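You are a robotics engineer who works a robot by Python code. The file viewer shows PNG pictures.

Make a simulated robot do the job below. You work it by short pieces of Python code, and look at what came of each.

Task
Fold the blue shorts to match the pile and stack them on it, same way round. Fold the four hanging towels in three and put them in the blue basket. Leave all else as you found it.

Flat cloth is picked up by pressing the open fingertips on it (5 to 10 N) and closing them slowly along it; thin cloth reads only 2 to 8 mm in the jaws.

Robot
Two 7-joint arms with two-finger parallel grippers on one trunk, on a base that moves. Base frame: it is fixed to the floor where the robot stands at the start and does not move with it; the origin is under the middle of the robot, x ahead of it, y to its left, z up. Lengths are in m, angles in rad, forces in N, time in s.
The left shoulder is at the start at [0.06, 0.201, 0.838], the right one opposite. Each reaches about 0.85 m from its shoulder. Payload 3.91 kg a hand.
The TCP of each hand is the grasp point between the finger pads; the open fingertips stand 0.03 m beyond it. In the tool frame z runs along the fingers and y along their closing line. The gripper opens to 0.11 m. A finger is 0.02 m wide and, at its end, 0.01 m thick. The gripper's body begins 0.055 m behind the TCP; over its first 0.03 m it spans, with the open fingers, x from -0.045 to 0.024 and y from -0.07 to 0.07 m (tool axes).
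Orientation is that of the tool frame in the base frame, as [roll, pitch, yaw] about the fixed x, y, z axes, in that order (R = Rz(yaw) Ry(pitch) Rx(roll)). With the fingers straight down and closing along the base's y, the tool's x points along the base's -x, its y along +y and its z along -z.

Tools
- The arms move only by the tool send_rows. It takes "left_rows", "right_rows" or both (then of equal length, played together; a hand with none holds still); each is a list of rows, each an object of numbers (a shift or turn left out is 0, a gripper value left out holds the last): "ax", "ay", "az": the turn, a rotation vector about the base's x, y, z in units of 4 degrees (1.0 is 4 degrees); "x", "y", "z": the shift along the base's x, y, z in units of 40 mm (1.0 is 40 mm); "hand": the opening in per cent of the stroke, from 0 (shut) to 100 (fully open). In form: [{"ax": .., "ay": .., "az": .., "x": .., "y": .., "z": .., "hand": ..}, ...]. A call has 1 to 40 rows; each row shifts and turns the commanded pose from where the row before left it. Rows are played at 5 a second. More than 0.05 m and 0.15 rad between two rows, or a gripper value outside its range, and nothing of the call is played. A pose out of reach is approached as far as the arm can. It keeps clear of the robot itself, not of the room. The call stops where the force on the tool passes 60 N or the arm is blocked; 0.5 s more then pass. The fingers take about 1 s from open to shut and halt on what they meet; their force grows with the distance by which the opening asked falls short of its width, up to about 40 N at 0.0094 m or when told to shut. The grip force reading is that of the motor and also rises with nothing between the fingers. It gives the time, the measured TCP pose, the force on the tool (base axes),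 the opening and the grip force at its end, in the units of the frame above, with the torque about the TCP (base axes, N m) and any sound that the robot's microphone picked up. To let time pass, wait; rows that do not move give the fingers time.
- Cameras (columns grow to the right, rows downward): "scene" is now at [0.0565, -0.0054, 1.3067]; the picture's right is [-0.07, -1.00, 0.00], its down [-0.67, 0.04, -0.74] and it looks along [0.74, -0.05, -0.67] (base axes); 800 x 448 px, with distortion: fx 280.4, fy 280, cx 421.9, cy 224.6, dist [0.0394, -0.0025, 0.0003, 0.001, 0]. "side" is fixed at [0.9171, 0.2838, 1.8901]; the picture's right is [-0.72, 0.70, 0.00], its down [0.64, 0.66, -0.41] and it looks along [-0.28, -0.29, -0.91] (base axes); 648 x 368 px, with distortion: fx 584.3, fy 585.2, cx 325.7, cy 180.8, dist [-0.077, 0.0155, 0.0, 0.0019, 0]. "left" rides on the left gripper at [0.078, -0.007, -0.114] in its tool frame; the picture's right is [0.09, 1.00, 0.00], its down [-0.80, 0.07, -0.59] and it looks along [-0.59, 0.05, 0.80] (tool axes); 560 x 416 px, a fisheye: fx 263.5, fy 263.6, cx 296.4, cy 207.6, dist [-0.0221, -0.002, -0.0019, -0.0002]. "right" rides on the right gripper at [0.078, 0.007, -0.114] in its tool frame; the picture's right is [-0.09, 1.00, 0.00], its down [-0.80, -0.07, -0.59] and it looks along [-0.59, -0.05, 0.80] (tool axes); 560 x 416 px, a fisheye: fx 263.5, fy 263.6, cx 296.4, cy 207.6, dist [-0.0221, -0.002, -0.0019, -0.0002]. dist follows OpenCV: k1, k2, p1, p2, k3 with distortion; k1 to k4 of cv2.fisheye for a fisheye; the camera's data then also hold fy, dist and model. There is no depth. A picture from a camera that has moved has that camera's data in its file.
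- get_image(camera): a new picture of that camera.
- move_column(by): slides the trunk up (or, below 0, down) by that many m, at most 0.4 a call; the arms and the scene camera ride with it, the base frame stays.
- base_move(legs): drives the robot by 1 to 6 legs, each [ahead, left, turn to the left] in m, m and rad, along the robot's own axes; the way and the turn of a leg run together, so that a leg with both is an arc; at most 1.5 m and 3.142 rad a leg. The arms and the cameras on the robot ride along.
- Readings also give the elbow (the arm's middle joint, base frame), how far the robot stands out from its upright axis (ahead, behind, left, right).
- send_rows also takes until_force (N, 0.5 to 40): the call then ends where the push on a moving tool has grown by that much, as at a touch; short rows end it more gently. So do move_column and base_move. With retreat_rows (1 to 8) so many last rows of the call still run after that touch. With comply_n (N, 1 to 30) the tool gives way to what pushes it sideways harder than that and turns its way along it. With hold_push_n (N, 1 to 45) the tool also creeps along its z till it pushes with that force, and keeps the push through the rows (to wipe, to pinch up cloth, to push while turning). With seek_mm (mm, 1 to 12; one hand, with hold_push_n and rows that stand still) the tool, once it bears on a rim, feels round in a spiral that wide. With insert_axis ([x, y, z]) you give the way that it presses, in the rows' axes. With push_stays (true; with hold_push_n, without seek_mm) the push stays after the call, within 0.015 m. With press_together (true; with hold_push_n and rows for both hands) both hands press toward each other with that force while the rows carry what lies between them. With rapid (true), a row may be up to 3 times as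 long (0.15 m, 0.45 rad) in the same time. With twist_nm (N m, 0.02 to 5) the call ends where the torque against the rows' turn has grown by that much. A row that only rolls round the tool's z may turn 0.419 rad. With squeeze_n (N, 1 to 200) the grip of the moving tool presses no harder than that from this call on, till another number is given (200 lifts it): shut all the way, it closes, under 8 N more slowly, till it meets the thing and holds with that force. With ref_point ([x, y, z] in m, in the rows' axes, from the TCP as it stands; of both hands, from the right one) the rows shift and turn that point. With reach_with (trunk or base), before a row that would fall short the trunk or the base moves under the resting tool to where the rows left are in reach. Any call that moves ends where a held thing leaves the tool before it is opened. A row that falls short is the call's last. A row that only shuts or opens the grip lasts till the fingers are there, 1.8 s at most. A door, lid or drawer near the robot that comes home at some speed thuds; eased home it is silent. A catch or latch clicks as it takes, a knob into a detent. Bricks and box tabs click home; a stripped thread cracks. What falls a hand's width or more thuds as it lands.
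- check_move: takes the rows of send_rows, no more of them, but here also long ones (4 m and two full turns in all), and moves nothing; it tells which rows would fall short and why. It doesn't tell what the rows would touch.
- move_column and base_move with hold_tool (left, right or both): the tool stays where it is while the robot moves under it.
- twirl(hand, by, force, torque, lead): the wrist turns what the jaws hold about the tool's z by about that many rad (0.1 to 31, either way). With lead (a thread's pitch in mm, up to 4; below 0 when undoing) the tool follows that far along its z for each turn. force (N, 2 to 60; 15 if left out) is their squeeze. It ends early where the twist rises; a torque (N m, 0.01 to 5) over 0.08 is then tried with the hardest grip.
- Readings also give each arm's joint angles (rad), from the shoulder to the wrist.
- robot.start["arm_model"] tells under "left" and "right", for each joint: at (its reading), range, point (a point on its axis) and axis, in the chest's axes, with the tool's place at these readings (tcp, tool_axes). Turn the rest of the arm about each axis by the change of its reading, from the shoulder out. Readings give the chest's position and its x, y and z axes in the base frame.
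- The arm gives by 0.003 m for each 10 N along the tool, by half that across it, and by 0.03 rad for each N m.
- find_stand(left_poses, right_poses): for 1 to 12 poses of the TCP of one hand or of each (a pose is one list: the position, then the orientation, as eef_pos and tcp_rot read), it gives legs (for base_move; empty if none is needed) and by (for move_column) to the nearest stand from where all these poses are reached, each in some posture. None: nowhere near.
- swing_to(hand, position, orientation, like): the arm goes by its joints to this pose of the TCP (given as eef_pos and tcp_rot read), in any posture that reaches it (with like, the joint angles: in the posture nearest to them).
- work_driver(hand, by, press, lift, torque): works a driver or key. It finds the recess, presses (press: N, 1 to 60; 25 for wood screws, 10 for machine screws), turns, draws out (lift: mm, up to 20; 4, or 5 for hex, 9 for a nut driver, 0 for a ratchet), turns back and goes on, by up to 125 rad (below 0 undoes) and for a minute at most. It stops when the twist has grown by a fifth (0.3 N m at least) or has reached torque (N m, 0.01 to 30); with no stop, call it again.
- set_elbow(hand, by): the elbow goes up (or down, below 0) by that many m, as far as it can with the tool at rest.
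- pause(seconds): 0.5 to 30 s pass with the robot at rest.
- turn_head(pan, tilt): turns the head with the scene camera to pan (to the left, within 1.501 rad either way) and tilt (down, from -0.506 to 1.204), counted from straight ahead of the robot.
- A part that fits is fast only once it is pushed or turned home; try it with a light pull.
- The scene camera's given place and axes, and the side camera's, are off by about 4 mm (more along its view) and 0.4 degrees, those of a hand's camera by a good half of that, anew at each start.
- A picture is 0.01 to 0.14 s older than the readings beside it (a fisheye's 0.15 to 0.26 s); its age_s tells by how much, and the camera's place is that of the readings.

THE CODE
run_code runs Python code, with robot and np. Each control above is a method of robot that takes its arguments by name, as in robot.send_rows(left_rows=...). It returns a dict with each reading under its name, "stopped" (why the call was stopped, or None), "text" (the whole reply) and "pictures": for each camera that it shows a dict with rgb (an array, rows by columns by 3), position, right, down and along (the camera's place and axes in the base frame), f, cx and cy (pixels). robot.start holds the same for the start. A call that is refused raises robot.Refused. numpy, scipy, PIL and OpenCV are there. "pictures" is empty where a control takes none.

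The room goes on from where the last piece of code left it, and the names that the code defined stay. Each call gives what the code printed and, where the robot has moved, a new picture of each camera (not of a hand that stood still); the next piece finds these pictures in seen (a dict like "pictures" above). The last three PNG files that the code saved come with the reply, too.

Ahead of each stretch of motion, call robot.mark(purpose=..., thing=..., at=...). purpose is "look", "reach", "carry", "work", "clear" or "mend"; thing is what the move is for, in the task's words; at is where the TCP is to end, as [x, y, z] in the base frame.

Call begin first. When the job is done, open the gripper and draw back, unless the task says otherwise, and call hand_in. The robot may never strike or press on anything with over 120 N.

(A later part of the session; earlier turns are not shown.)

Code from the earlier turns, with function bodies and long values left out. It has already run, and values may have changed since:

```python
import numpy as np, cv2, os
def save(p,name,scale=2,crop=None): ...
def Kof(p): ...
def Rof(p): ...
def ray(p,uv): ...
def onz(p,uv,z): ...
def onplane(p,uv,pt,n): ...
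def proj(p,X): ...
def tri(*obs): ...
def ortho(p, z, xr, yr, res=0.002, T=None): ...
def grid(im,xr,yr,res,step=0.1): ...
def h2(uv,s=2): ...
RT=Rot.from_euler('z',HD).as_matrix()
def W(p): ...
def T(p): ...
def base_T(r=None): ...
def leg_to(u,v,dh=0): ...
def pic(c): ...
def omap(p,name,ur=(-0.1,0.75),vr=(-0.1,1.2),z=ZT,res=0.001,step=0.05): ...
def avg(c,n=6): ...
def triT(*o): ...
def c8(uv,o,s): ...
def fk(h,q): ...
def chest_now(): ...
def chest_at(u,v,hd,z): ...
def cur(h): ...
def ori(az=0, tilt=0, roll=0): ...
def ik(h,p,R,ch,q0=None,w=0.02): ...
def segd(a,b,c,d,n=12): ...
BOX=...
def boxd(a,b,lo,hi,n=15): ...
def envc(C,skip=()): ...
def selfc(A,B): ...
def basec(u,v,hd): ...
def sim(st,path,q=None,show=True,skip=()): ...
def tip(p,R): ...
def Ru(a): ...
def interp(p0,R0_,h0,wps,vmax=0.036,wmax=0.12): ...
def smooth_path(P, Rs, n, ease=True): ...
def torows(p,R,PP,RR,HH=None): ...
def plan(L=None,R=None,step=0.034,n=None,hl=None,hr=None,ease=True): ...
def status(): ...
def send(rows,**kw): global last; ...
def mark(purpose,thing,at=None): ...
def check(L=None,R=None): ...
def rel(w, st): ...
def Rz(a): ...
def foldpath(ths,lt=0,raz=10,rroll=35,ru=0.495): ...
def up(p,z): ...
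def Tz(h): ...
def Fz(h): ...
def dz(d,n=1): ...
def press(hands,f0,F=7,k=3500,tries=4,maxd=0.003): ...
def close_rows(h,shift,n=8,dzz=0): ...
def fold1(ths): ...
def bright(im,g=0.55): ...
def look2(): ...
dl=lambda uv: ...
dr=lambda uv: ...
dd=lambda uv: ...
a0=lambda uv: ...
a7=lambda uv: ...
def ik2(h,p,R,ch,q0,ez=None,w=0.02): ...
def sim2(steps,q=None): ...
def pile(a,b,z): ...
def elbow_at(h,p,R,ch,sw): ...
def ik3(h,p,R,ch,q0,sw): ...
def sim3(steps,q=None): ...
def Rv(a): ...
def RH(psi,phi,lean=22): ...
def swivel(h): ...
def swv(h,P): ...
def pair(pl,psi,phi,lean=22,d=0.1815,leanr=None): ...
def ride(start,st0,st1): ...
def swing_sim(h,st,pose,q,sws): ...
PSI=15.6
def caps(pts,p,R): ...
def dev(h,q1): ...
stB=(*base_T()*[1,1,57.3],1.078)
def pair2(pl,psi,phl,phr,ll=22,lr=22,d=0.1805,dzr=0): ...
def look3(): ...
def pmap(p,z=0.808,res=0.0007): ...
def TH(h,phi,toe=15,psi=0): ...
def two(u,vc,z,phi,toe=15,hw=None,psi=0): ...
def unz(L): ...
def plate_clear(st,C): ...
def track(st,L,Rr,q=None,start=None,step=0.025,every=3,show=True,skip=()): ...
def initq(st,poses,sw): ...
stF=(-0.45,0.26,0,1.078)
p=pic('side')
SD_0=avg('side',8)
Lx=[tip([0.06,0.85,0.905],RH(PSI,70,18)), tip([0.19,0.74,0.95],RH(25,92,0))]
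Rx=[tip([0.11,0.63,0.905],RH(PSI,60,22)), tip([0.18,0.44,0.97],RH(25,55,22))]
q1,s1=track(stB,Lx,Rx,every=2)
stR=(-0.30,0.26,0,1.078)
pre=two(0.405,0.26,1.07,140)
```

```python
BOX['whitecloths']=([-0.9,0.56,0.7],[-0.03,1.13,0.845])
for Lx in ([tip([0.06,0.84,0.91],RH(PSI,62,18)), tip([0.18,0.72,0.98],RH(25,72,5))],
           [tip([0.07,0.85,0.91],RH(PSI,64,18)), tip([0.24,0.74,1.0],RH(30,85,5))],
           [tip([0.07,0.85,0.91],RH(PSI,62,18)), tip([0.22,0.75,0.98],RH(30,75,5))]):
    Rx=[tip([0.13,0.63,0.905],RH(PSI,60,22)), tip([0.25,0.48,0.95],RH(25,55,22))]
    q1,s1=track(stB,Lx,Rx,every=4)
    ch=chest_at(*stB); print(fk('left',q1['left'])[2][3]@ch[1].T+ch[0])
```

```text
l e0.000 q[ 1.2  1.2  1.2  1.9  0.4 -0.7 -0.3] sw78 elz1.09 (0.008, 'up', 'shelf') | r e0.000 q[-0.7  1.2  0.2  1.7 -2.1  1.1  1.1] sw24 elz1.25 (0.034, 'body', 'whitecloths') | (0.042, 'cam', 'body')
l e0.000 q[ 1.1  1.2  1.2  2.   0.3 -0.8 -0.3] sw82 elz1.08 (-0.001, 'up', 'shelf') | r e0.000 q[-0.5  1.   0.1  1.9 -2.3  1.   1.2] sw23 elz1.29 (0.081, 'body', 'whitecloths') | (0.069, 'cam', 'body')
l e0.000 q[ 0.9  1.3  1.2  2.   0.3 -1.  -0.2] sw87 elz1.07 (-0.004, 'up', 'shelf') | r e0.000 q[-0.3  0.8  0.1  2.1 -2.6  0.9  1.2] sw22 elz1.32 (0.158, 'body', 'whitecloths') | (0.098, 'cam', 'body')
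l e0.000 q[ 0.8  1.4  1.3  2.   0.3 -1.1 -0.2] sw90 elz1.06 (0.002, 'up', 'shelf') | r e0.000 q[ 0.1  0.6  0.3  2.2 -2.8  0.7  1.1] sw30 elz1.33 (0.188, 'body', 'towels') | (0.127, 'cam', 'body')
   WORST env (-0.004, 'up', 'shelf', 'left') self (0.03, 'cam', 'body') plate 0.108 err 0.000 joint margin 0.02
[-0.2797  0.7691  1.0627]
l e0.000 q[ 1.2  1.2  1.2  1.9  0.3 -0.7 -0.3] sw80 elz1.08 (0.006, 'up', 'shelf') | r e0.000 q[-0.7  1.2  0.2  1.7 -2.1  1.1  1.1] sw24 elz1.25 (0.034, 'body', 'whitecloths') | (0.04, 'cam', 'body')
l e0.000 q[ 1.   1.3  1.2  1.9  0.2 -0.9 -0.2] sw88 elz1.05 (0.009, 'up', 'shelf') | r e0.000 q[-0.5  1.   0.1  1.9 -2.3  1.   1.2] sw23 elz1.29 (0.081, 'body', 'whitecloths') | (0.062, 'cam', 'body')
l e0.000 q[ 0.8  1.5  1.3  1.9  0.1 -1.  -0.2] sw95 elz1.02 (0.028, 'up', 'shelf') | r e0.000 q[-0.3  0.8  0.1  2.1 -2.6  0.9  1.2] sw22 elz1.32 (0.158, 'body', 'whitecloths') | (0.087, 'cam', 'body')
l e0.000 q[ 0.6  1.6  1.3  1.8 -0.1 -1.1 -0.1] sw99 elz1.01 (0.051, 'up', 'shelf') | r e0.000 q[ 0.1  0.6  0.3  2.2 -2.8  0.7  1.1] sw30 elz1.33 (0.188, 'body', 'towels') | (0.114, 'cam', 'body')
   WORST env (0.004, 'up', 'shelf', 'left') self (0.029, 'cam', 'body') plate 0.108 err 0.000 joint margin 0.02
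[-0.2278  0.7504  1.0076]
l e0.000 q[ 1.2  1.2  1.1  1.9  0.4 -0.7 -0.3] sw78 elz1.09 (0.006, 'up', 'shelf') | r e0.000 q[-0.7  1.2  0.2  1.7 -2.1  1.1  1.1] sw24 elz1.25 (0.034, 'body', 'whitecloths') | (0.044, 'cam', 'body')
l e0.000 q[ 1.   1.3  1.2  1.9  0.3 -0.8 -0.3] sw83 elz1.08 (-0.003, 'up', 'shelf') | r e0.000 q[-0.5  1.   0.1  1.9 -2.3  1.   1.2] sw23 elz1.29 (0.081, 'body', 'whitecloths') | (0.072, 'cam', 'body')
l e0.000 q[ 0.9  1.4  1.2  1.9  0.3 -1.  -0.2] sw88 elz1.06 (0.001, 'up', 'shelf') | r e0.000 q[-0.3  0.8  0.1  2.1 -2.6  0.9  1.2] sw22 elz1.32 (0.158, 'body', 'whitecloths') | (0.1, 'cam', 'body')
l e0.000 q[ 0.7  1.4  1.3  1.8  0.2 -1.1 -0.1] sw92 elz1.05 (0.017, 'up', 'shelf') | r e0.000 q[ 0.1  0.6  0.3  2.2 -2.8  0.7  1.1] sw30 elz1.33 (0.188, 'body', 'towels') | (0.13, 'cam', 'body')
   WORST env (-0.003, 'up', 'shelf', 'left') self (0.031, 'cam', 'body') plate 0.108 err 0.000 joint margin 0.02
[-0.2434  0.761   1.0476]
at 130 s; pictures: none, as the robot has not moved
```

```python
Lx=[tip([0.055,0.86,0.90],RH(PSI,72,18)), tip([0.23,0.73,1.0],RH(26,88,3))]
Rx=[tip([0.12,0.64,0.905],RH(PSI,58,22)), tip([0.20,0.48,0.96],RH(20,45,22))]
q1,s1=track(stB,Lx,Rx,every=2)
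check(Lx,Rx)
for f in np.linspace(0,1,6):
    st=tuple(np.array(stB)*(1-f)+np.array(stR)*f); s=ride(s1,stB,st); ch=chest_at(*st)
    print(np.round(st,2),basec(*st[:3]),[ (np.round(s[h][0]+0.03*s[h][1][:,2],2),envc(caps(fk(h,q1[h])[2]@ch[1].T+ch[0],*s[h]))) for h in s])
s2=ride(s1,stB,stR)
```

```text
l e0.000 q[ 1.3  1.3  1.2  1.9  0.2 -0.6 -0.3] sw85 elz1.05 (0.015, 'body', 'whitecloths') | r e0.000 q[-0.7  1.3  0.2  1.6 -2.1  1.1  1. ] sw25 elz1.24 (0.028, 'body', 'whitecloths') | (0.035, 'cam', 'body')
l e0.000 q[ 1.2  1.5  1.3  1.9  0.  -0.7 -0.3] sw93 elz1.00 (0.017, 'body', 'whitecloths') | r e0.000 q[-0.6  1.2  0.2  1.7 -2.2  1.1  1.1] sw24 elz1.27 (0.048, 'body', 'whitecloths') | (0.045, 'cam', 'body')
l e0.000 q[ 1.2  1.5  1.3  1.9 -0.  -0.7 -0.3] sw97 elz0.99 (0.03, 'body', 'whitecloths') | r e0.000 q[-0.6  1.1  0.2  1.9 -2.2  1.   1.1] sw24 elz1.29 (0.072, 'body', 'whitecloths') | (0.055, 'cam', 'body')
l e0.000 q[ 1.1  1.6  1.3  1.9 -0.1 -0.8 -0.3] sw100 elz0.98 (0.054, 'body', 'whitecloths') | r e0.000 q[-0.5  0.9  0.2  2.  -2.3  0.9  1.1] sw24 elz1.31 (0.103, 'body', 'whitecloths') | (0.067, 'cam', 'body')
l e0.000 q[ 1.   1.6  1.3  1.9 -0.1 -0.9 -0.2] sw104 elz0.97 (0.062, 'up', 'whitecloths') | r e0.000 q[-0.4  0.8  0.1  2.1 -2.3  0.8  1.1] sw23 elz1.33 (0.141, 'body', 'whitecloths') | (0.08, 'cam', 'body')
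l e0.000 q[ 0.9  1.7  1.3  1.9 -0.1 -0.9 -0.2] sw106 elz0.96 (0.058, 'up', 'whitecloths') | r e0.000 q[-0.3  0.7  0.1  2.2 -2.4  0.7  1.1] sw23 elz1.35 (0.183, 'body', 'whitecloths') | (0.091, 'cam', 'fing')
l e0.000 q[ 0.8  1.7  1.4  1.8 -0.2 -0.9 -0.2] sw108 elz0.96 (0.058, 'up', 'whitecloths') | r e0.000 q[-0.2  0.5  0.1  2.2 -2.4  0.5  1.1] sw22 elz1.37 (0.221, 'body', 'towels') | (0.096, 'cam', 'fing')
   WORST env (0.015, 'body', 'whitecloths', 'left') self (0.029, 'cam', 'body') plate 0.115 err 0.000 joint margin 0.37
every row is in reach
[-0.25  0.24 37.93  1.08] [0.064, 0.041, 0.13] [(array([0.23, 0.73, 1.  ]), (0.058, 'up', 'whitecloths')), (array([0.2 , 0.48, 0.96]), (0.221, 'body', 'towels'))]
[-0.26  0.24 30.35  1.08] [0.057, 0.03, 0.132] [(array([0.28, 0.67, 1.  ]), (0.058, 'up', 'whitecloths')), (array([0.22, 0.42, 0.96]), (0.21, 'body', 'towels'))]
[-0.27  0.25 22.76  1.08] [0.043, 0.027, 0.125] [(array([0.32, 0.6 , 1.  ]), (0.058, 'up', 'whitecloths')), (array([0.23, 0.36, 0.96]), (0.206, 'body', 'towels'))]
[-0.28  0.25 15.17  1.08] [0.028, 0.032, 0.11] [(array([0.35, 0.52, 1.  ]), (0.058, 'up', 'whitecloths')), (array([0.23, 0.3 , 0.96]), (0.21, 'body', 'towels'))]
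[-0.29  0.26  7.59  1.08] [0.027, 0.046, 0.094] [(array([0.37, 0.44, 1.  ]), (0.058, 'up', 'whitecloths')), (array([0.22, 0.24, 0.96]), (0.222, 'body', 'towels'))]
[-0.3   0.26  0.    1.08] [0.042, 0.065, 0.088] [(array([0.38, 0.35, 1.  ]), (0.063, 'up', 'whitecloths')), (array([0.2 , 0.17, 0.96]), (0.242, 'body', 'towels'))]
at 130 s; pictures: scene, side
```

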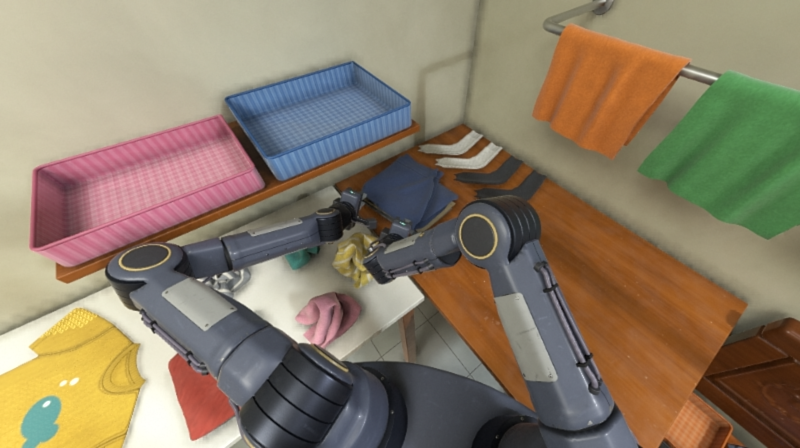

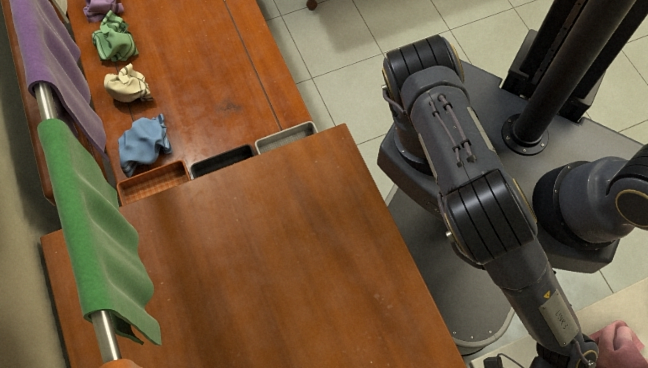

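```python
Lx=[tip([0.05,0.865,0.913],RH(PSI,72,18)), tip([0.22,0.73,1.0],RH(26,86,3))]
q1,s1=track(stB,Lx,Rx,every=20)
mark('clear','blue shorts',Lx[-1][0])
send(plan(Lx,Rx,hl=50,hr=50)); status()
```

```text
l e0.000 q[ 0.8  1.6  1.4  1.9 -0.1 -1.  -0.2] sw105 elz0.98 (0.073, 'up', 'whitecloths') | r e0.000 q[-0.2  0.5  0.1  2.2 -2.4  0.5  1.1] sw22 elz1.37 (0.221, 'body', 'towels') | (0.102, 'cam', 'fing')
   WORST env (0.015, 'up', 'shelf', 'left') self (0.032, 'cam', 'body') plate 0.115 err 0.000 joint margin 0.41
t=133.2 stopped=None base=[-0.248  0.24  37.933] chestz=1.078
 left tip=[0.2196 0.7296 1.0001] dir=[ 0.87  0.48 -0.07] F=[ 2.9  2.1 -2.3] open=0.0551 grip=0.1 q=[ 0.77  1.65  1.36  1.88 -0.11 -1.   -0.22] elbow=[-0.26  0.75  0.97] env=(0.069, 'up', 'whitecloths')
 right tip=[0.2008 0.4794 0.9606] dir=[ 0.49  0.58 -0.65] F=[-0.8  1.1 -1.4] open=0.0554 grip=0.0 q=[-0.22  0.5   0.11  2.26 -2.43  0.54  1.08] elbow=[0.09 0.16 1.37] env=(0.22, 'body', 'towels')
 self=(0.102, 'cam', 'fing') ["left joints allow a turn about the tool's z of: [6.109, -3.665]", "right joints allow a turn about the tool's z of: [3.491, -4.538]"]
at 133 s; pictures: scene, right, left, side
```

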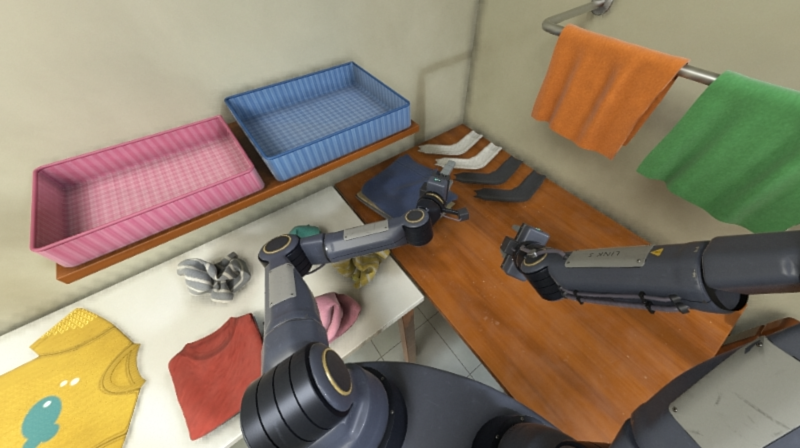

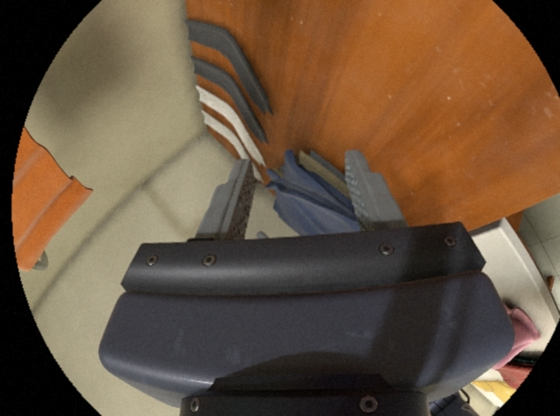

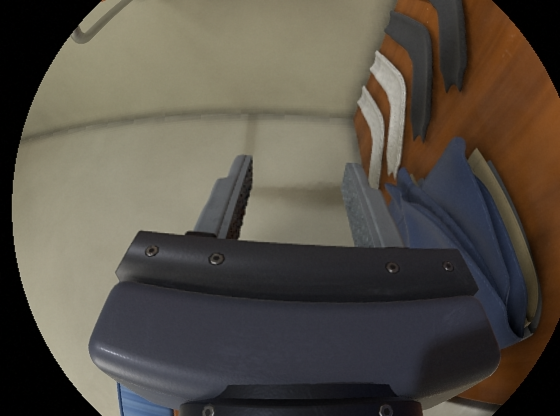

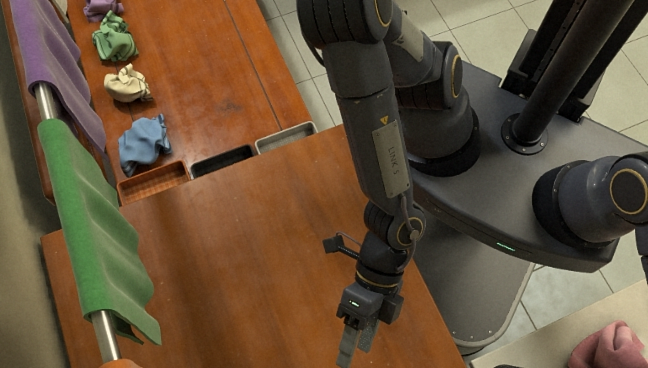

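```python
pl=avg('left',6); pr=avg('right',6); ps=avg('scene',6)
save(bright(pl['rgb'],0.7),'a.png',4,(340,110,560,370))
save(bright(pr['rgb'],0.7),'b.png',5,(240,120,420,260))
save(bright(ps['rgb'],0.7),'c.png',6,(330,120,500,250))
```

```text
at 133 s; pictures: a.png, b.png, c.png
```

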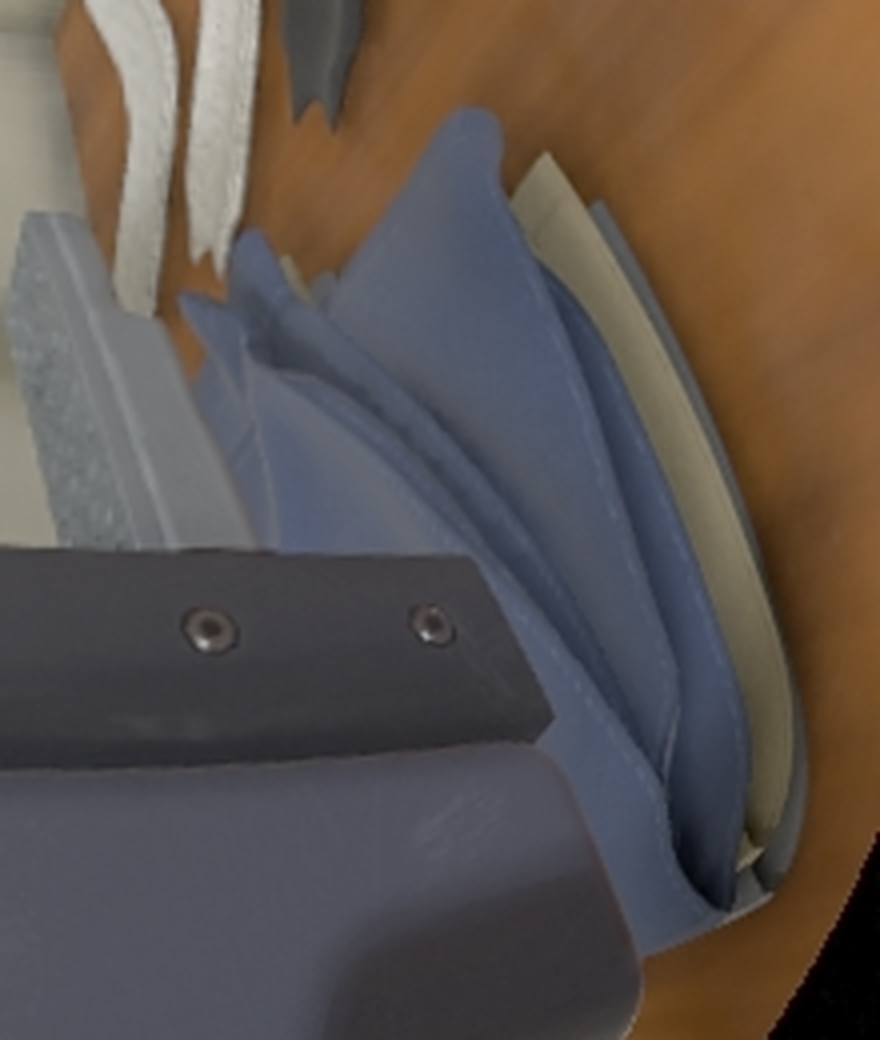

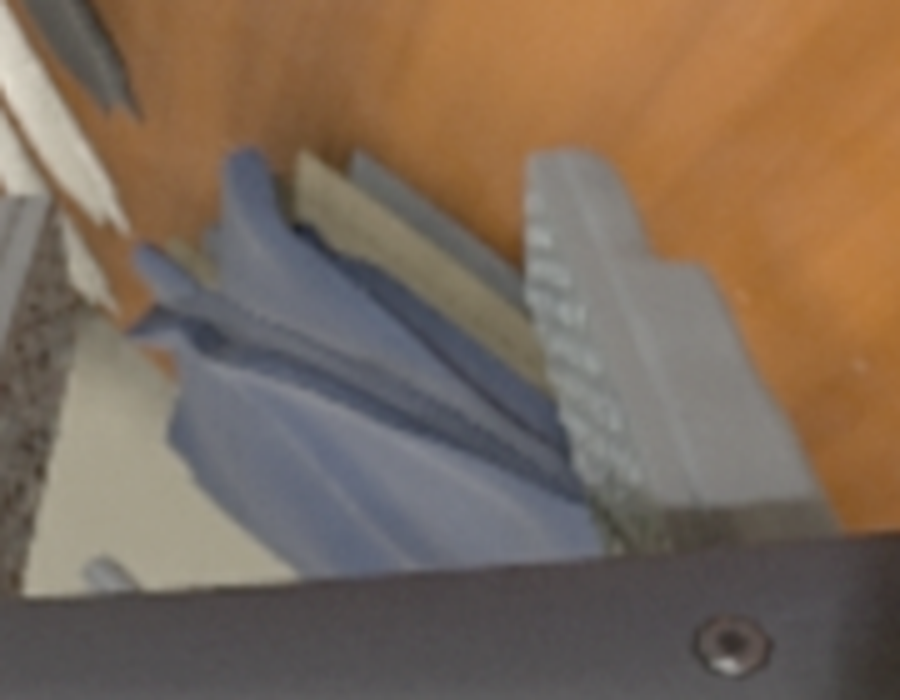

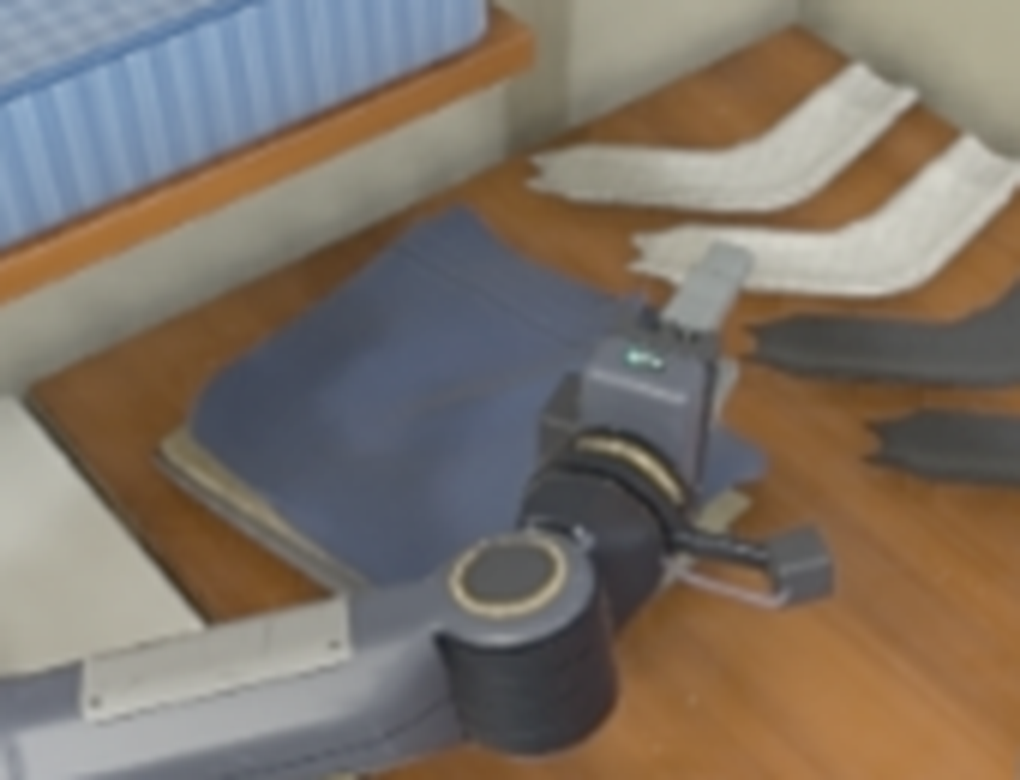

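```python
mark('reach','green towel',[0.40,0.345,1.07])
last=robot.base_move(legs=[leg_to(-0.30,0.26,0)]); status()
last=robot.turn_head(pan=0.0,tilt=0.75)
SC_R=avg('scene',6); save(SC_R,'s.png',2)
```

```text
t=135.4 stopped=None base=[-0.3    0.262 -0.229] chestz=1.078
 left tip=[0.3694 0.3589 0.9997] dir=[ 0.98 -0.16 -0.07] F=[ 3.7 -0.1 -2.7] open=0.0551 grip=0.0 q=[ 0.77  1.65  1.36  1.88 -0.11 -0.99 -0.22] elbow=[0.   0.68 0.97] env=(0.074, 'up', 'whitecloths')
 right tip=[0.1997 0.1732 0.9605] dir=[ 0.74  0.15 -0.65] F=[ 0.2  1.2 -1.3] open=0.0554 grip=0.1 q=[-0.22  0.5   0.11  2.26 -2.43  0.54  1.08] elbow=[-0.08 -0.01  1.37] env=(0.243, 'body', 'towels')
 self=(0.103, 'cam', 'fing') []
at 137 s; pictures: scene, right, left, side, s.png
```

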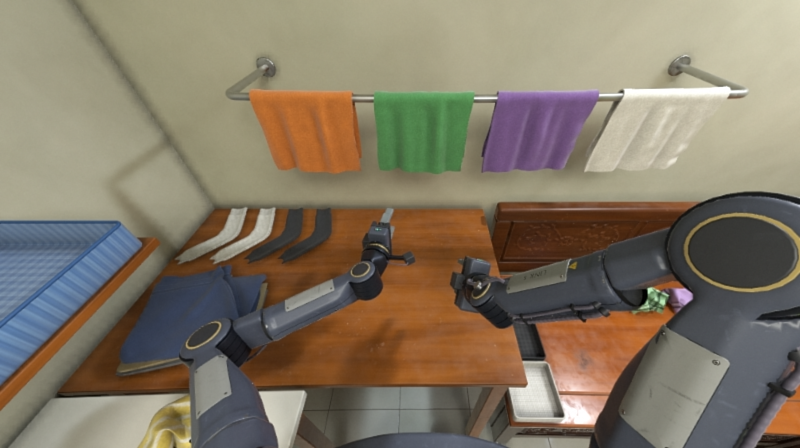

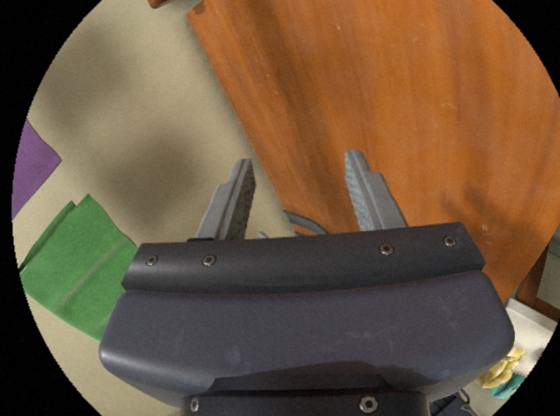

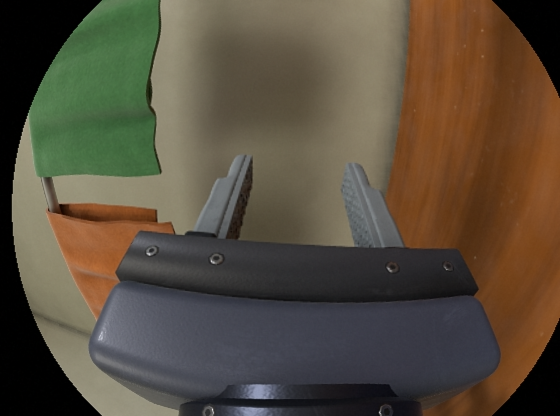

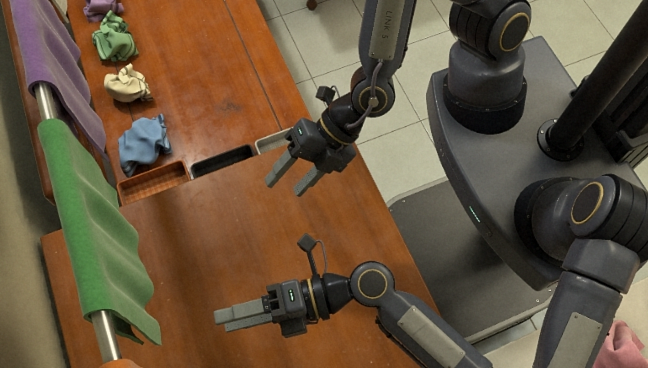

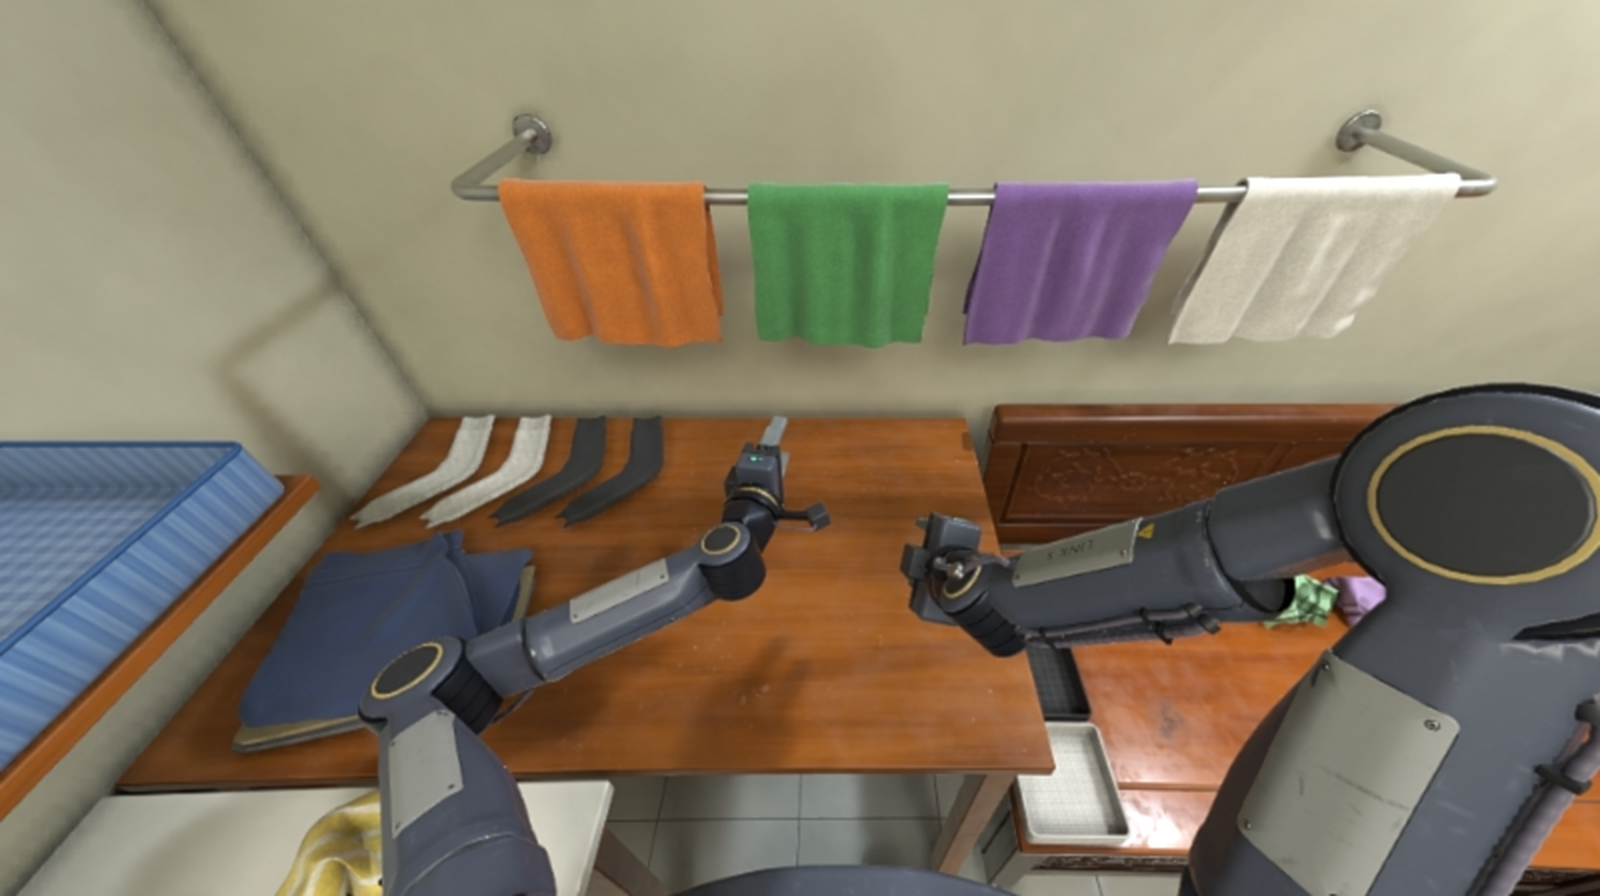

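```python
PL=avg('left',6); PR_=avg('right',6)
save(bright(PL['rgb'],0.7),'a.png',4,(20,0,220,260))
save(bright(PR_['rgb'],0.7),'b.png',5,(0,110,160,350))
save(bright(SC_R['rgb'],0.8),'c.png',3.5,(240,80,740,190))
```

```text
at 137 s; pictures: a.png, b.png, c.png
```

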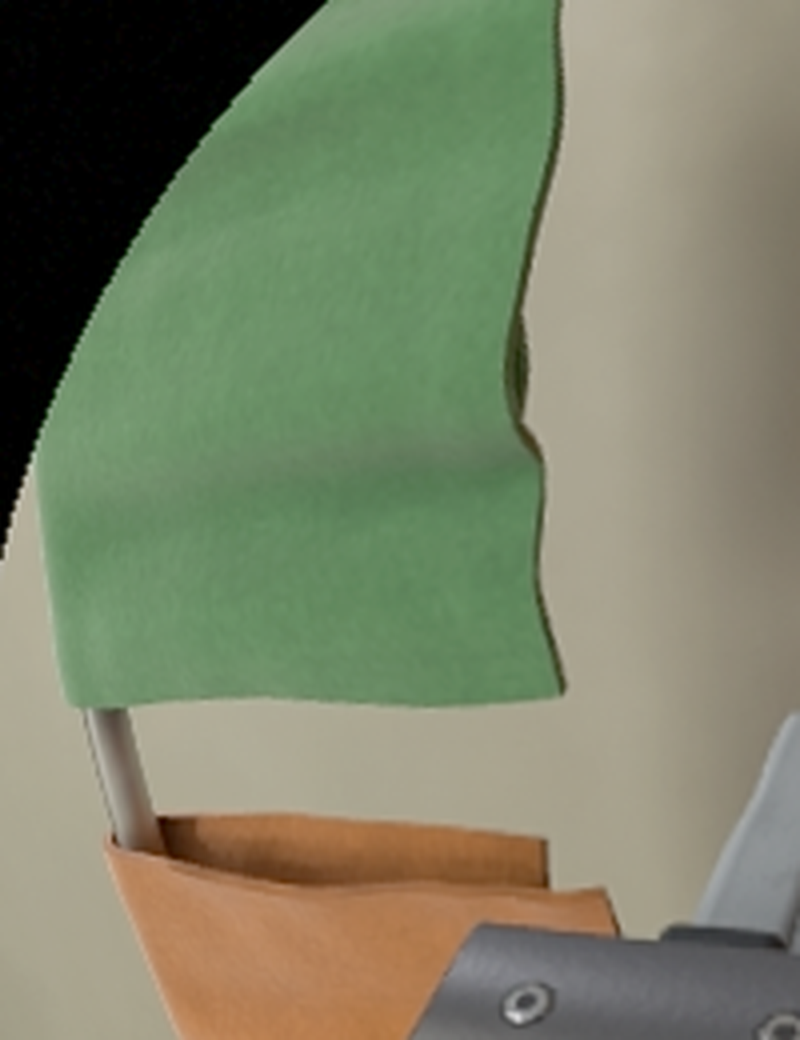

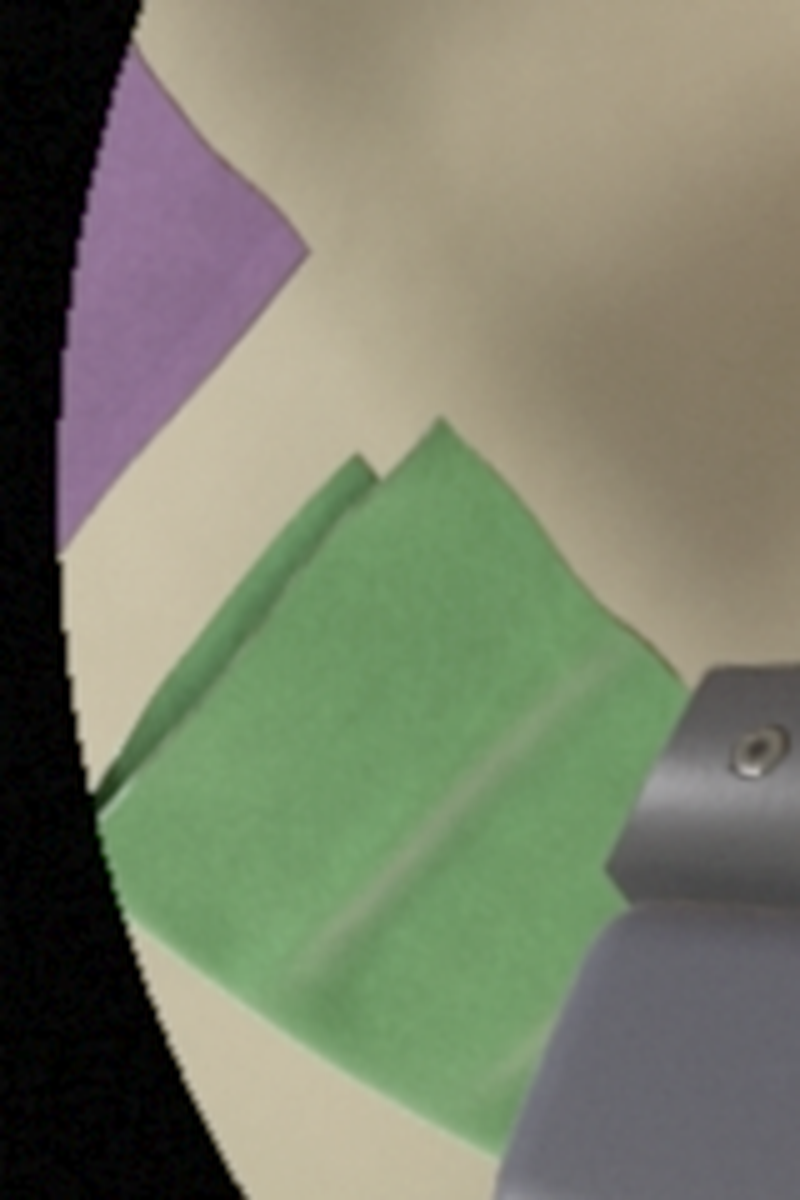

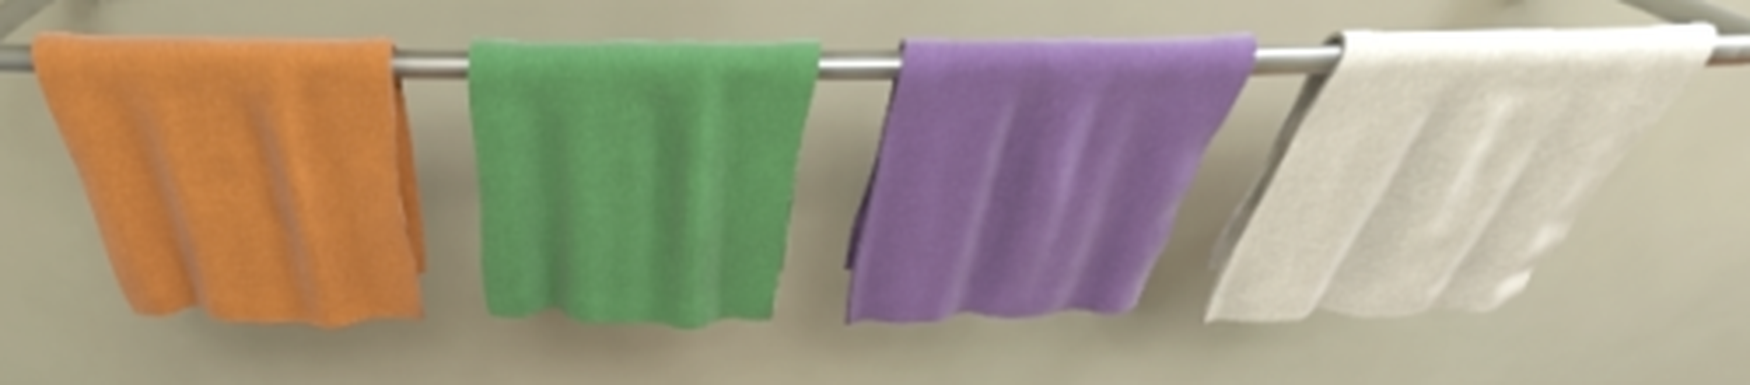

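```python
A=lambda uv:c8(uv,(20,0),4); B=lambda uv:c8(uv,(0,110),5); Cc=lambda uv:c8(uv,(240,80),3.5)
print('green FL',triT((PL,A((565,692))),(SC_R,Cc((490,317))),(SD_0,h2((323,690)))))
print('green FR',triT((PR_,B((442,417))),(SC_R,Cc((773,319)))))
print('purple FL',triT((PR_,B((310,251))),(SC_R,Cc((846,324))),(SD_0,h2((211,306)))))
print('orange FR',triT((PL,A((605,888))),(SC_R,Cc((424,318)))))
print('orange BR',triT((PL,A((547,840))),(SC_R,Cc((426,271)))))
print('green top L',triT((PL,A((72,706))),(SC_R,Cc((470,45)))))
print('green BL side on u=.46',T(onplane(SD_0,h2((286,687)),W([0.46,0,0]),RT@[1,0,0])), 'on v .375',T(onplane(SD_0,h2((286,687)),W([0.46,0.375,0]),RT@[0,1,0])))
print('green BR on u=.46',T(onplane(PR_,B((358,454)),W([0.46,0,0]),RT@[1,0,0])))
for n,uv in dict(oL=(135,314),oR=(424,318),gL=(490,317),gR=(773,319),pL=(846,324),pR=(1135,310),wL=(1204,323),wR=(1500,308)).items():
    print(n,T(onz(SC_R,Cc(uv),1.117)))
for n,uv in dict(oL=(34,40),oR=(393,45),gL=(470,45),gR=(820,45),pL=(903,42),pR=(1255,40),wL=(1343,36),wR=(1716,30)).items():
    print('top',n,T(onplane(SC_R,Cc(uv),W([0.45,0,0]),RT@[1,0,0])))
# hem profile of green from the scene view and left view
for uv in [(490,317),(520,320),(555,316),(600,320),(650,323),(690,328),(730,320),(773,319)]: print(T(onz(SC_R,Cc(uv),1.117)))
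for uv in [(565,692),(537,590),(543,465),(515,420),(505,370),(530,250),(558,100)]: print('L',T(onz(PL,A(uv),1.117)))
```

```text
green FL (array([0.4381, 0.3831, 1.1197]), [0.0047, 0.0033, 0.0019])
green FR (array([0.4393, 0.156 , 1.1146]), [0.0038, 0.0038])
purple FL (array([0.4378, 0.0922, 1.1162]), [0.0088, 0.0037, 0.0118])
orange FR (array([0.4365, 0.4362, 1.1172]), [0.004, 0.004])
orange BR (array([0.4617, 0.4355, 1.1446]), [0.0051, 0.0051])
green top L (array([0.4427, 0.38  , 1.3219]), [0.0079, 0.0079])
green BL side on u=.46 [0.46   0.3728 1.1274] on v .375 [0.4579 0.375  1.1363]
green BR on u=.46 [0.46   0.1532 1.1448]
oL [0.4446 0.6641 1.117 ]
oR [0.4403 0.4333 1.117 ]
gL [0.4419 0.3805 1.117 ]
gR [0.4384 0.1528 1.117 ]
pL [0.4306 0.0955 1.117 ]
pR [ 0.4485 -0.138   1.117 ]
wL [ 0.4286 -0.184   1.117 ]
wR [ 0.4459 -0.4176  1.117 ]
top oL [0.45   0.6586 1.321 ]
top oR [0.45   0.4243 1.3207]
top gL [0.45   0.3732 1.321 ]
top gR [0.45   0.1402 1.3206]
top pL [0.45   0.0855 1.322 ]
top pR [ 0.45   -0.1443  1.3198]
top wL [ 0.45   -0.1997  1.3211]
top wR [ 0.45   -0.4312  1.3187]
[0.4419 0.3805 1.117 ]
[0.4375 0.356  1.117 ]
[0.4434 0.3282 1.117 ]
[0.4374 0.2917 1.117 ]
[0.4329 0.2516 1.117 ]
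[0.4256 0.2199 1.117 ]
[0.4371 0.1874 1.117 ]
[0.4384 0.1528 1.117 ]
L [0.4307 0.3854 1.117 ]
L [0.4215 0.3586 1.117 ]
L [0.429  0.3326 1.117 ]
L [0.4159 0.3211 1.117 ]
L [0.4118 0.3104 1.117 ]
L [0.4232 0.2856 1.117 ]
L [0.4326 0.2506 1.117 ]
at 137 s; pictures: none, as the robot has not moved
```

```python
HW=0.09
def stnow(): b=base_T(); return (b[0],b[1],np.degrees(b[2]),last['chest position'][2])
def qnow(): return {h:np.array(last[h+'_joint angles']) for h in ('left','right')}
def jsim(st,qa,qb,n=8,skip=()):
    ch=chest_at(*st)
    for t in np.linspace(0,1,n+1):
        C={};s=''
        for h in ('left','right'):
            q=qa[h]+(qb.get(h,qa[h])-qa[h])*t; p,R,P=fk(h,q); p=ch[1]@p+ch[0]; R=ch[1]@R; C[h]=caps(P@ch[1].T+ch[0],p,R)
            if h in qb: s+='%s tip %s %s | '%(h,np.round(p+0.03*R[:,2],2),envc(C[h],skip))
        print(s,selfc(C['left'],C['right']))
vc=0.268; st=stnow()
pre=two(0.402,vc,1.087,145)
qp=initq(st,pre,70); print(qp)
qa=qnow(); jsim(st,qa,{'left':qp['left']}); qa['left']=qp['left']; jsim(st,qa,{'right':qp['right']})
s={'left':pre[0],'right':pre[1]}; q=qp
print('grip'); q,s=track(st,*unz([two(0.437,vc,1.137,145)]),q,s,every=9,skip=('towels',))
print('pull'); q,s=track(st,*unz([two(0.36,vc,1.16,110),two(0.24,vc,1.17,70),two(0.16,vc,1.17,40)]),q,s,every=5,skip=('towels',))
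s=ride(s,st,stF)
print('lay'); q,s=track(stF,*unz([two(-0.01,vc,1.10,10),two(0.12,vc,0.99,5),two(0.24,vc,0.885,15),two(0.19,vc,0.85,35),two(0.13,vc,0.805,55)]),q,s,every=5)
print('hook'); q,s=track(stF,*unz([two(0.05,vc,0.83,50),two(-0.05,vc,0.81,45),two(-0.045,vc,0.765,45),two(-0.005,vc,0.783,45)]),q,s,every=5)
print('fold'); q,s=track(stF,*unz([two(-0.06,vc,0.795,30),two(-0.13,vc,0.81,15),two(-0.04,vc,0.88,0),two(0.065,vc,0.81,-35)]),q,s,every=5)
```

```text
{'left': array([ 0.4473,  1.5293,  0.7866,  1.1582, -1.3   , -1.407 ,  0.953 ]), 'right': array([ 0.4128,  1.5419,  0.7824,  1.1443, -1.2862, -1.4073,  0.9401])}
left tip [0.36 0.36 1.  ] (0.074, 'up', 'whitecloths') |  (0.102, 'cam', 'fing')
left tip [0.39 0.38 1.  ] (0.084, 'up', 'whitecloths') |  (0.107, 'cam', 'fing')
left tip [0.4  0.39 1.  ] (0.095, 'up', 'whitecloths') |  (0.119, 'cam', 'fing')
left tip [0.42 0.4  1.01] (0.088, 'fing', 'towels') |  (0.131, 'cam', 'fing')
left tip [0.42 0.41 1.03] (0.075, 'fing', 'towels') |  (0.142, 'cam', 'fing')
left tip [0.43 0.4  1.04] (0.059, 'fing', 'towels') |  (0.15, 'cam', 'fing')
left tip [0.42 0.39 1.06] (0.043, 'fing', 'towels') |  (0.153, 'cam', 'fing')
left tip [0.41 0.38 1.08] (0.031, 'fing', 'towels') |  (0.154, 'cam', 'fing')
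left tip [0.4  0.36 1.09] (0.027, 'fing', 'towels') |  (0.154, 'cam', 'fing')
right tip [0.2  0.17 0.96] (0.247, 'body', 'towels') |  (0.154, 'cam', 'fing')
right tip [0.19 0.23 0.92] (0.233, 'body', 'towels') |  (0.12, 'cam', 'fing')
right tip [0.19 0.29 0.9 ] (0.225, 'body', 'towels') |  (0.095, 'fore', 'fing')
right tip [0.19 0.35 0.91] (0.213, 'body', 'towels') |  (0.047, 'fore', 'fing')
right tip [0.22 0.39 0.95] (0.192, 'body', 'towels') |  (0.011, 'fore', 'fing')
right tip [0.26 0.4  1.  ] (0.159, 'body', 'towels') |  (0.004, 'cam', 'body')
right tip [0.31 0.37 1.05] (0.117, 'fing', 'towels') |  (-0.006, 'body', 'fing')
right tip [0.36 0.29 1.09] (0.055, 'fing', 'towels') |  (0.021, 'cam', 'cam')
right tip [0.4  0.18 1.09] (0.027, 'fing', 'towels') |  (0.05, 'cam', 'cam')
grip
l e0.000 q[ 0.4  1.5  0.8  1.  -1.3 -1.3  1. ] sw70 elz1.07 (0.103, 'sh', 'whitecloths') | r e0.000 q[ 0.3  1.5  0.8  1.  -1.2 -1.3  1. ] sw69 elz1.07 (0.235, 'body', 'wallB') | (0.05, 'cam', 'cam')
   WORST env (0.103, 'sh', 'whitecloths', 'left') self (0.05, 'cam', 'cam') plate 0.227 err 0.000 joint margin 0.53
pull
l e0.000 q[ 0.5  1.3  0.9  1.4 -1.  -1.2  0.8] sw70 elz1.11 (0.103, 'sh', 'whitecloths') | r e0.000 q[ 0.5  1.3  0.9  1.4 -1.  -1.2  0.8] sw70 elz1.11 (0.265, 'fing', 'wallB') | (0.05, 'cam', 'cam')
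l e0.000 q[ 0.6  1.   1.   1.9 -0.4 -1.   0.6] sw64 elz1.20 (0.103, 'sh', 'whitecloths') | r e0.000 q[ 0.5  1.   1.   1.9 -0.4 -1.   0.6] sw65 elz1.20 (0.321, 'fing', 'wallB') | (0.05, 'cam', 'cam')
l e0.000 q[ 0.6  0.6  1.1  2.1  0.3 -0.8  0.6] sw49 elz1.31 (0.103, 'sh', 'whitecloths') | r e0.000 q[ 0.6  0.6  1.1  2.1  0.4 -0.8  0.5] sw51 elz1.31 (0.382, 'sh', 'whitecloths') | (0.05, 'cam', 'cam')
l e0.000 q[ 0.6  0.1  1.   2.1  1.4 -0.3 -0. ] sw29 elz1.39 (0.103, 'sh', 'whitecloths') | r e0.000 q[ 0.5  0.2  1.1  2.1  1.4 -0.4 -0. ] sw32 elz1.38 (0.382, 'sh', 'whitecloths') | (0.05, 'cam', 'cam')
l e0.000 q[ 0.6 -0.   1.   1.9  2.7 -0.7 -1.1] sw23 elz1.40 (0.103, 'sh', 'whitecloths') | r e0.000 q[ 0.8  0.   1.3  1.9  2.6 -0.7 -0.9] sw27 elz1.39 (0.382, 'sh', 'whitecloths') | (0.05, 'cam', 'cam')
   WORST env (0.103, 'sh', 'whitecloths', 'left') self (0.05, 'cam', 'cam') plate 0.242 err 0.000 joint margin 0.14
lay
l e0.000 q[ 0.5  0.2  1.   1.8  2.7 -1.  -1. ] sw36 elz1.38 (0.104, 'sh', 'whitecloths') | r e0.000 q[ 0.6  0.3  1.2  1.8  2.5 -1.  -0.8] sw43 elz1.36 (0.384, 'sh', 'whitecloths') | (0.05, 'cam', 'cam')
l e0.000 q[ 0.4  0.5  0.9  1.7  2.6 -1.1 -0.9] sw45 elz1.34 (0.104, 'sh', 'whitecloths') | r e0.000 q[ 0.4  0.6  1.1  1.7  2.5 -1.2 -0.8] sw52 elz1.32 (0.346, 'body', 'towels') | (0.05, 'cam', 'cam')
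l e0.000 q[ 0.3  0.9  0.8  1.3  2.4 -1.2 -1. ] sw52 elz1.27 (0.104, 'sh', 'whitecloths') | r e0.000 q[ 0.3  0.9  0.9  1.3  2.3 -1.2 -0.9] sw59 elz1.25 (0.23, 'body', 'towels') | (0.05, 'cam', 'cam')
l e0.000 q[ 0.2  1.2  0.7  1.   2.3 -1.  -1.2] sw55 elz1.19 (0.104, 'sh', 'whitecloths') | r e0.000 q[ 0.2  1.2  0.8  1.   2.2 -1.1 -1.1] sw62 elz1.17 (0.164, 'body', 'towels') | (0.05, 'cam', 'cam')
l e0.000 q[ 0.2  1.   0.4  1.5  1.9 -0.3 -0.7] sw37 elz1.24 (0.104, 'sh', 'whitecloths') | r e0.000 q[ 0.3  1.   0.6  1.5  1.7 -0.5 -0.5] sw48 elz1.21 (0.248, 'body', 'towels') | (0.05, 'cam', 'cam')
l e0.000 q[ 0.7  1.3  0.8  1.9  0.2 -0.8  0.3] sw71 elz1.08 (0.082, 'up', 'shelf') | r e0.000 q[ 0.7  1.4  0.8  1.9  0.2 -0.9  0.3] sw73 elz1.07 (0.322, 'cam', 'whitecloths') | (0.05, 'cam', 'cam')
   WORST env (0.082, 'up', 'shelf', 'left') self (0.05, 'cam', 'cam') plate 0.172 err 0.000 joint margin 0.15
hook
l e0.000 q[ 0.7  1.3  0.8  2.1  0.3 -0.9  0.3] sw69 elz1.10 (0.073, 'up', 'shelf') | r e0.000 q[ 0.7  1.3  0.8  2.1  0.3 -0.9  0.3] sw72 elz1.09 (0.326, 'cam', 'whitecloths') | (0.05, 'cam', 'cam')
l e0.000 q[ 0.8  1.3  0.7  2.5  0.2 -1.2  0.4] sw72 elz1.09 (0.06, 'up', 'shelf') | r e0.000 q[ 0.7  1.3  0.8  2.4  0.2 -1.2  0.4] sw76 elz1.07 (0.327, 'cam', 'whitecloths') | (0.05, 'cam', 'cam')
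l e0.000 q[ 0.8  1.3  0.7  2.3  0.2 -1.   0.4] sw71 elz1.08 (0.065, 'up', 'shelf') | r e0.000 q[ 0.7  1.4  0.7  2.3  0.2 -1.1  0.4] sw74 elz1.06 (0.321, 'cam', 'whitecloths') | (0.05, 'cam', 'cam')
   WORST env (0.06, 'up', 'shelf', 'left') self (0.05, 'cam', 'cam') plate 0.019 err 0.000 joint margin 0.18
fold
l e0.000 q[ 0.7  1.1  0.8  2.5  0.8 -0.9  0.4] sw64 elz1.16 (0.083, 'up', 'shelf') | r e0.000 q[ 0.7  1.2  0.8  2.4  0.8 -1.   0.3] sw69 elz1.14 (0.332, 'cam', 'whitecloths') | (0.05, 'cam', 'cam')
l e0.000 q[ 0.7  0.9  1.   2.2  1.8 -0.8 -0.3] sw62 elz1.22 (0.092, 'up', 'baskets') | r e0.000 q[ 0.7  1.   1.1  2.2  1.7 -1.  -0.2] sw68 elz1.19 (0.359, 'cam', 'whitecloths') | (0.05, 'cam', 'cam')
l e0.000 q[ 0.6  1.1  1.1  1.6  2.2 -1.3 -0.7] sw72 elz1.16 (0.104, 'sh', 'whitecloths') | r e0.000 q[ 0.5  1.2  1.1  1.6  2.1 -1.3 -0.6] sw77 elz1.14 (0.312, 'fore', 'towels') | (0.05, 'cam', 'cam')
l e0.000 q[ 0.3  1.5  1.   0.8  2.3 -1.7 -1. ] sw76 elz1.07 (0.104, 'sh', 'whitecloths') | r e0.000 q[ 0.3  1.5  1.   0.8  2.2 -1.8 -1. ] sw80 elz1.06 (0.197, 'fore', 'towels') | (0.05, 'cam', 'cam')
   WORST env (0.066, 'up', 'shelf', 'left') self (0.05, 'cam', 'cam') plate 0.046 err 0.000 joint margin 0.17
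at 137 s; pictures: none, as the robot has not moved
```

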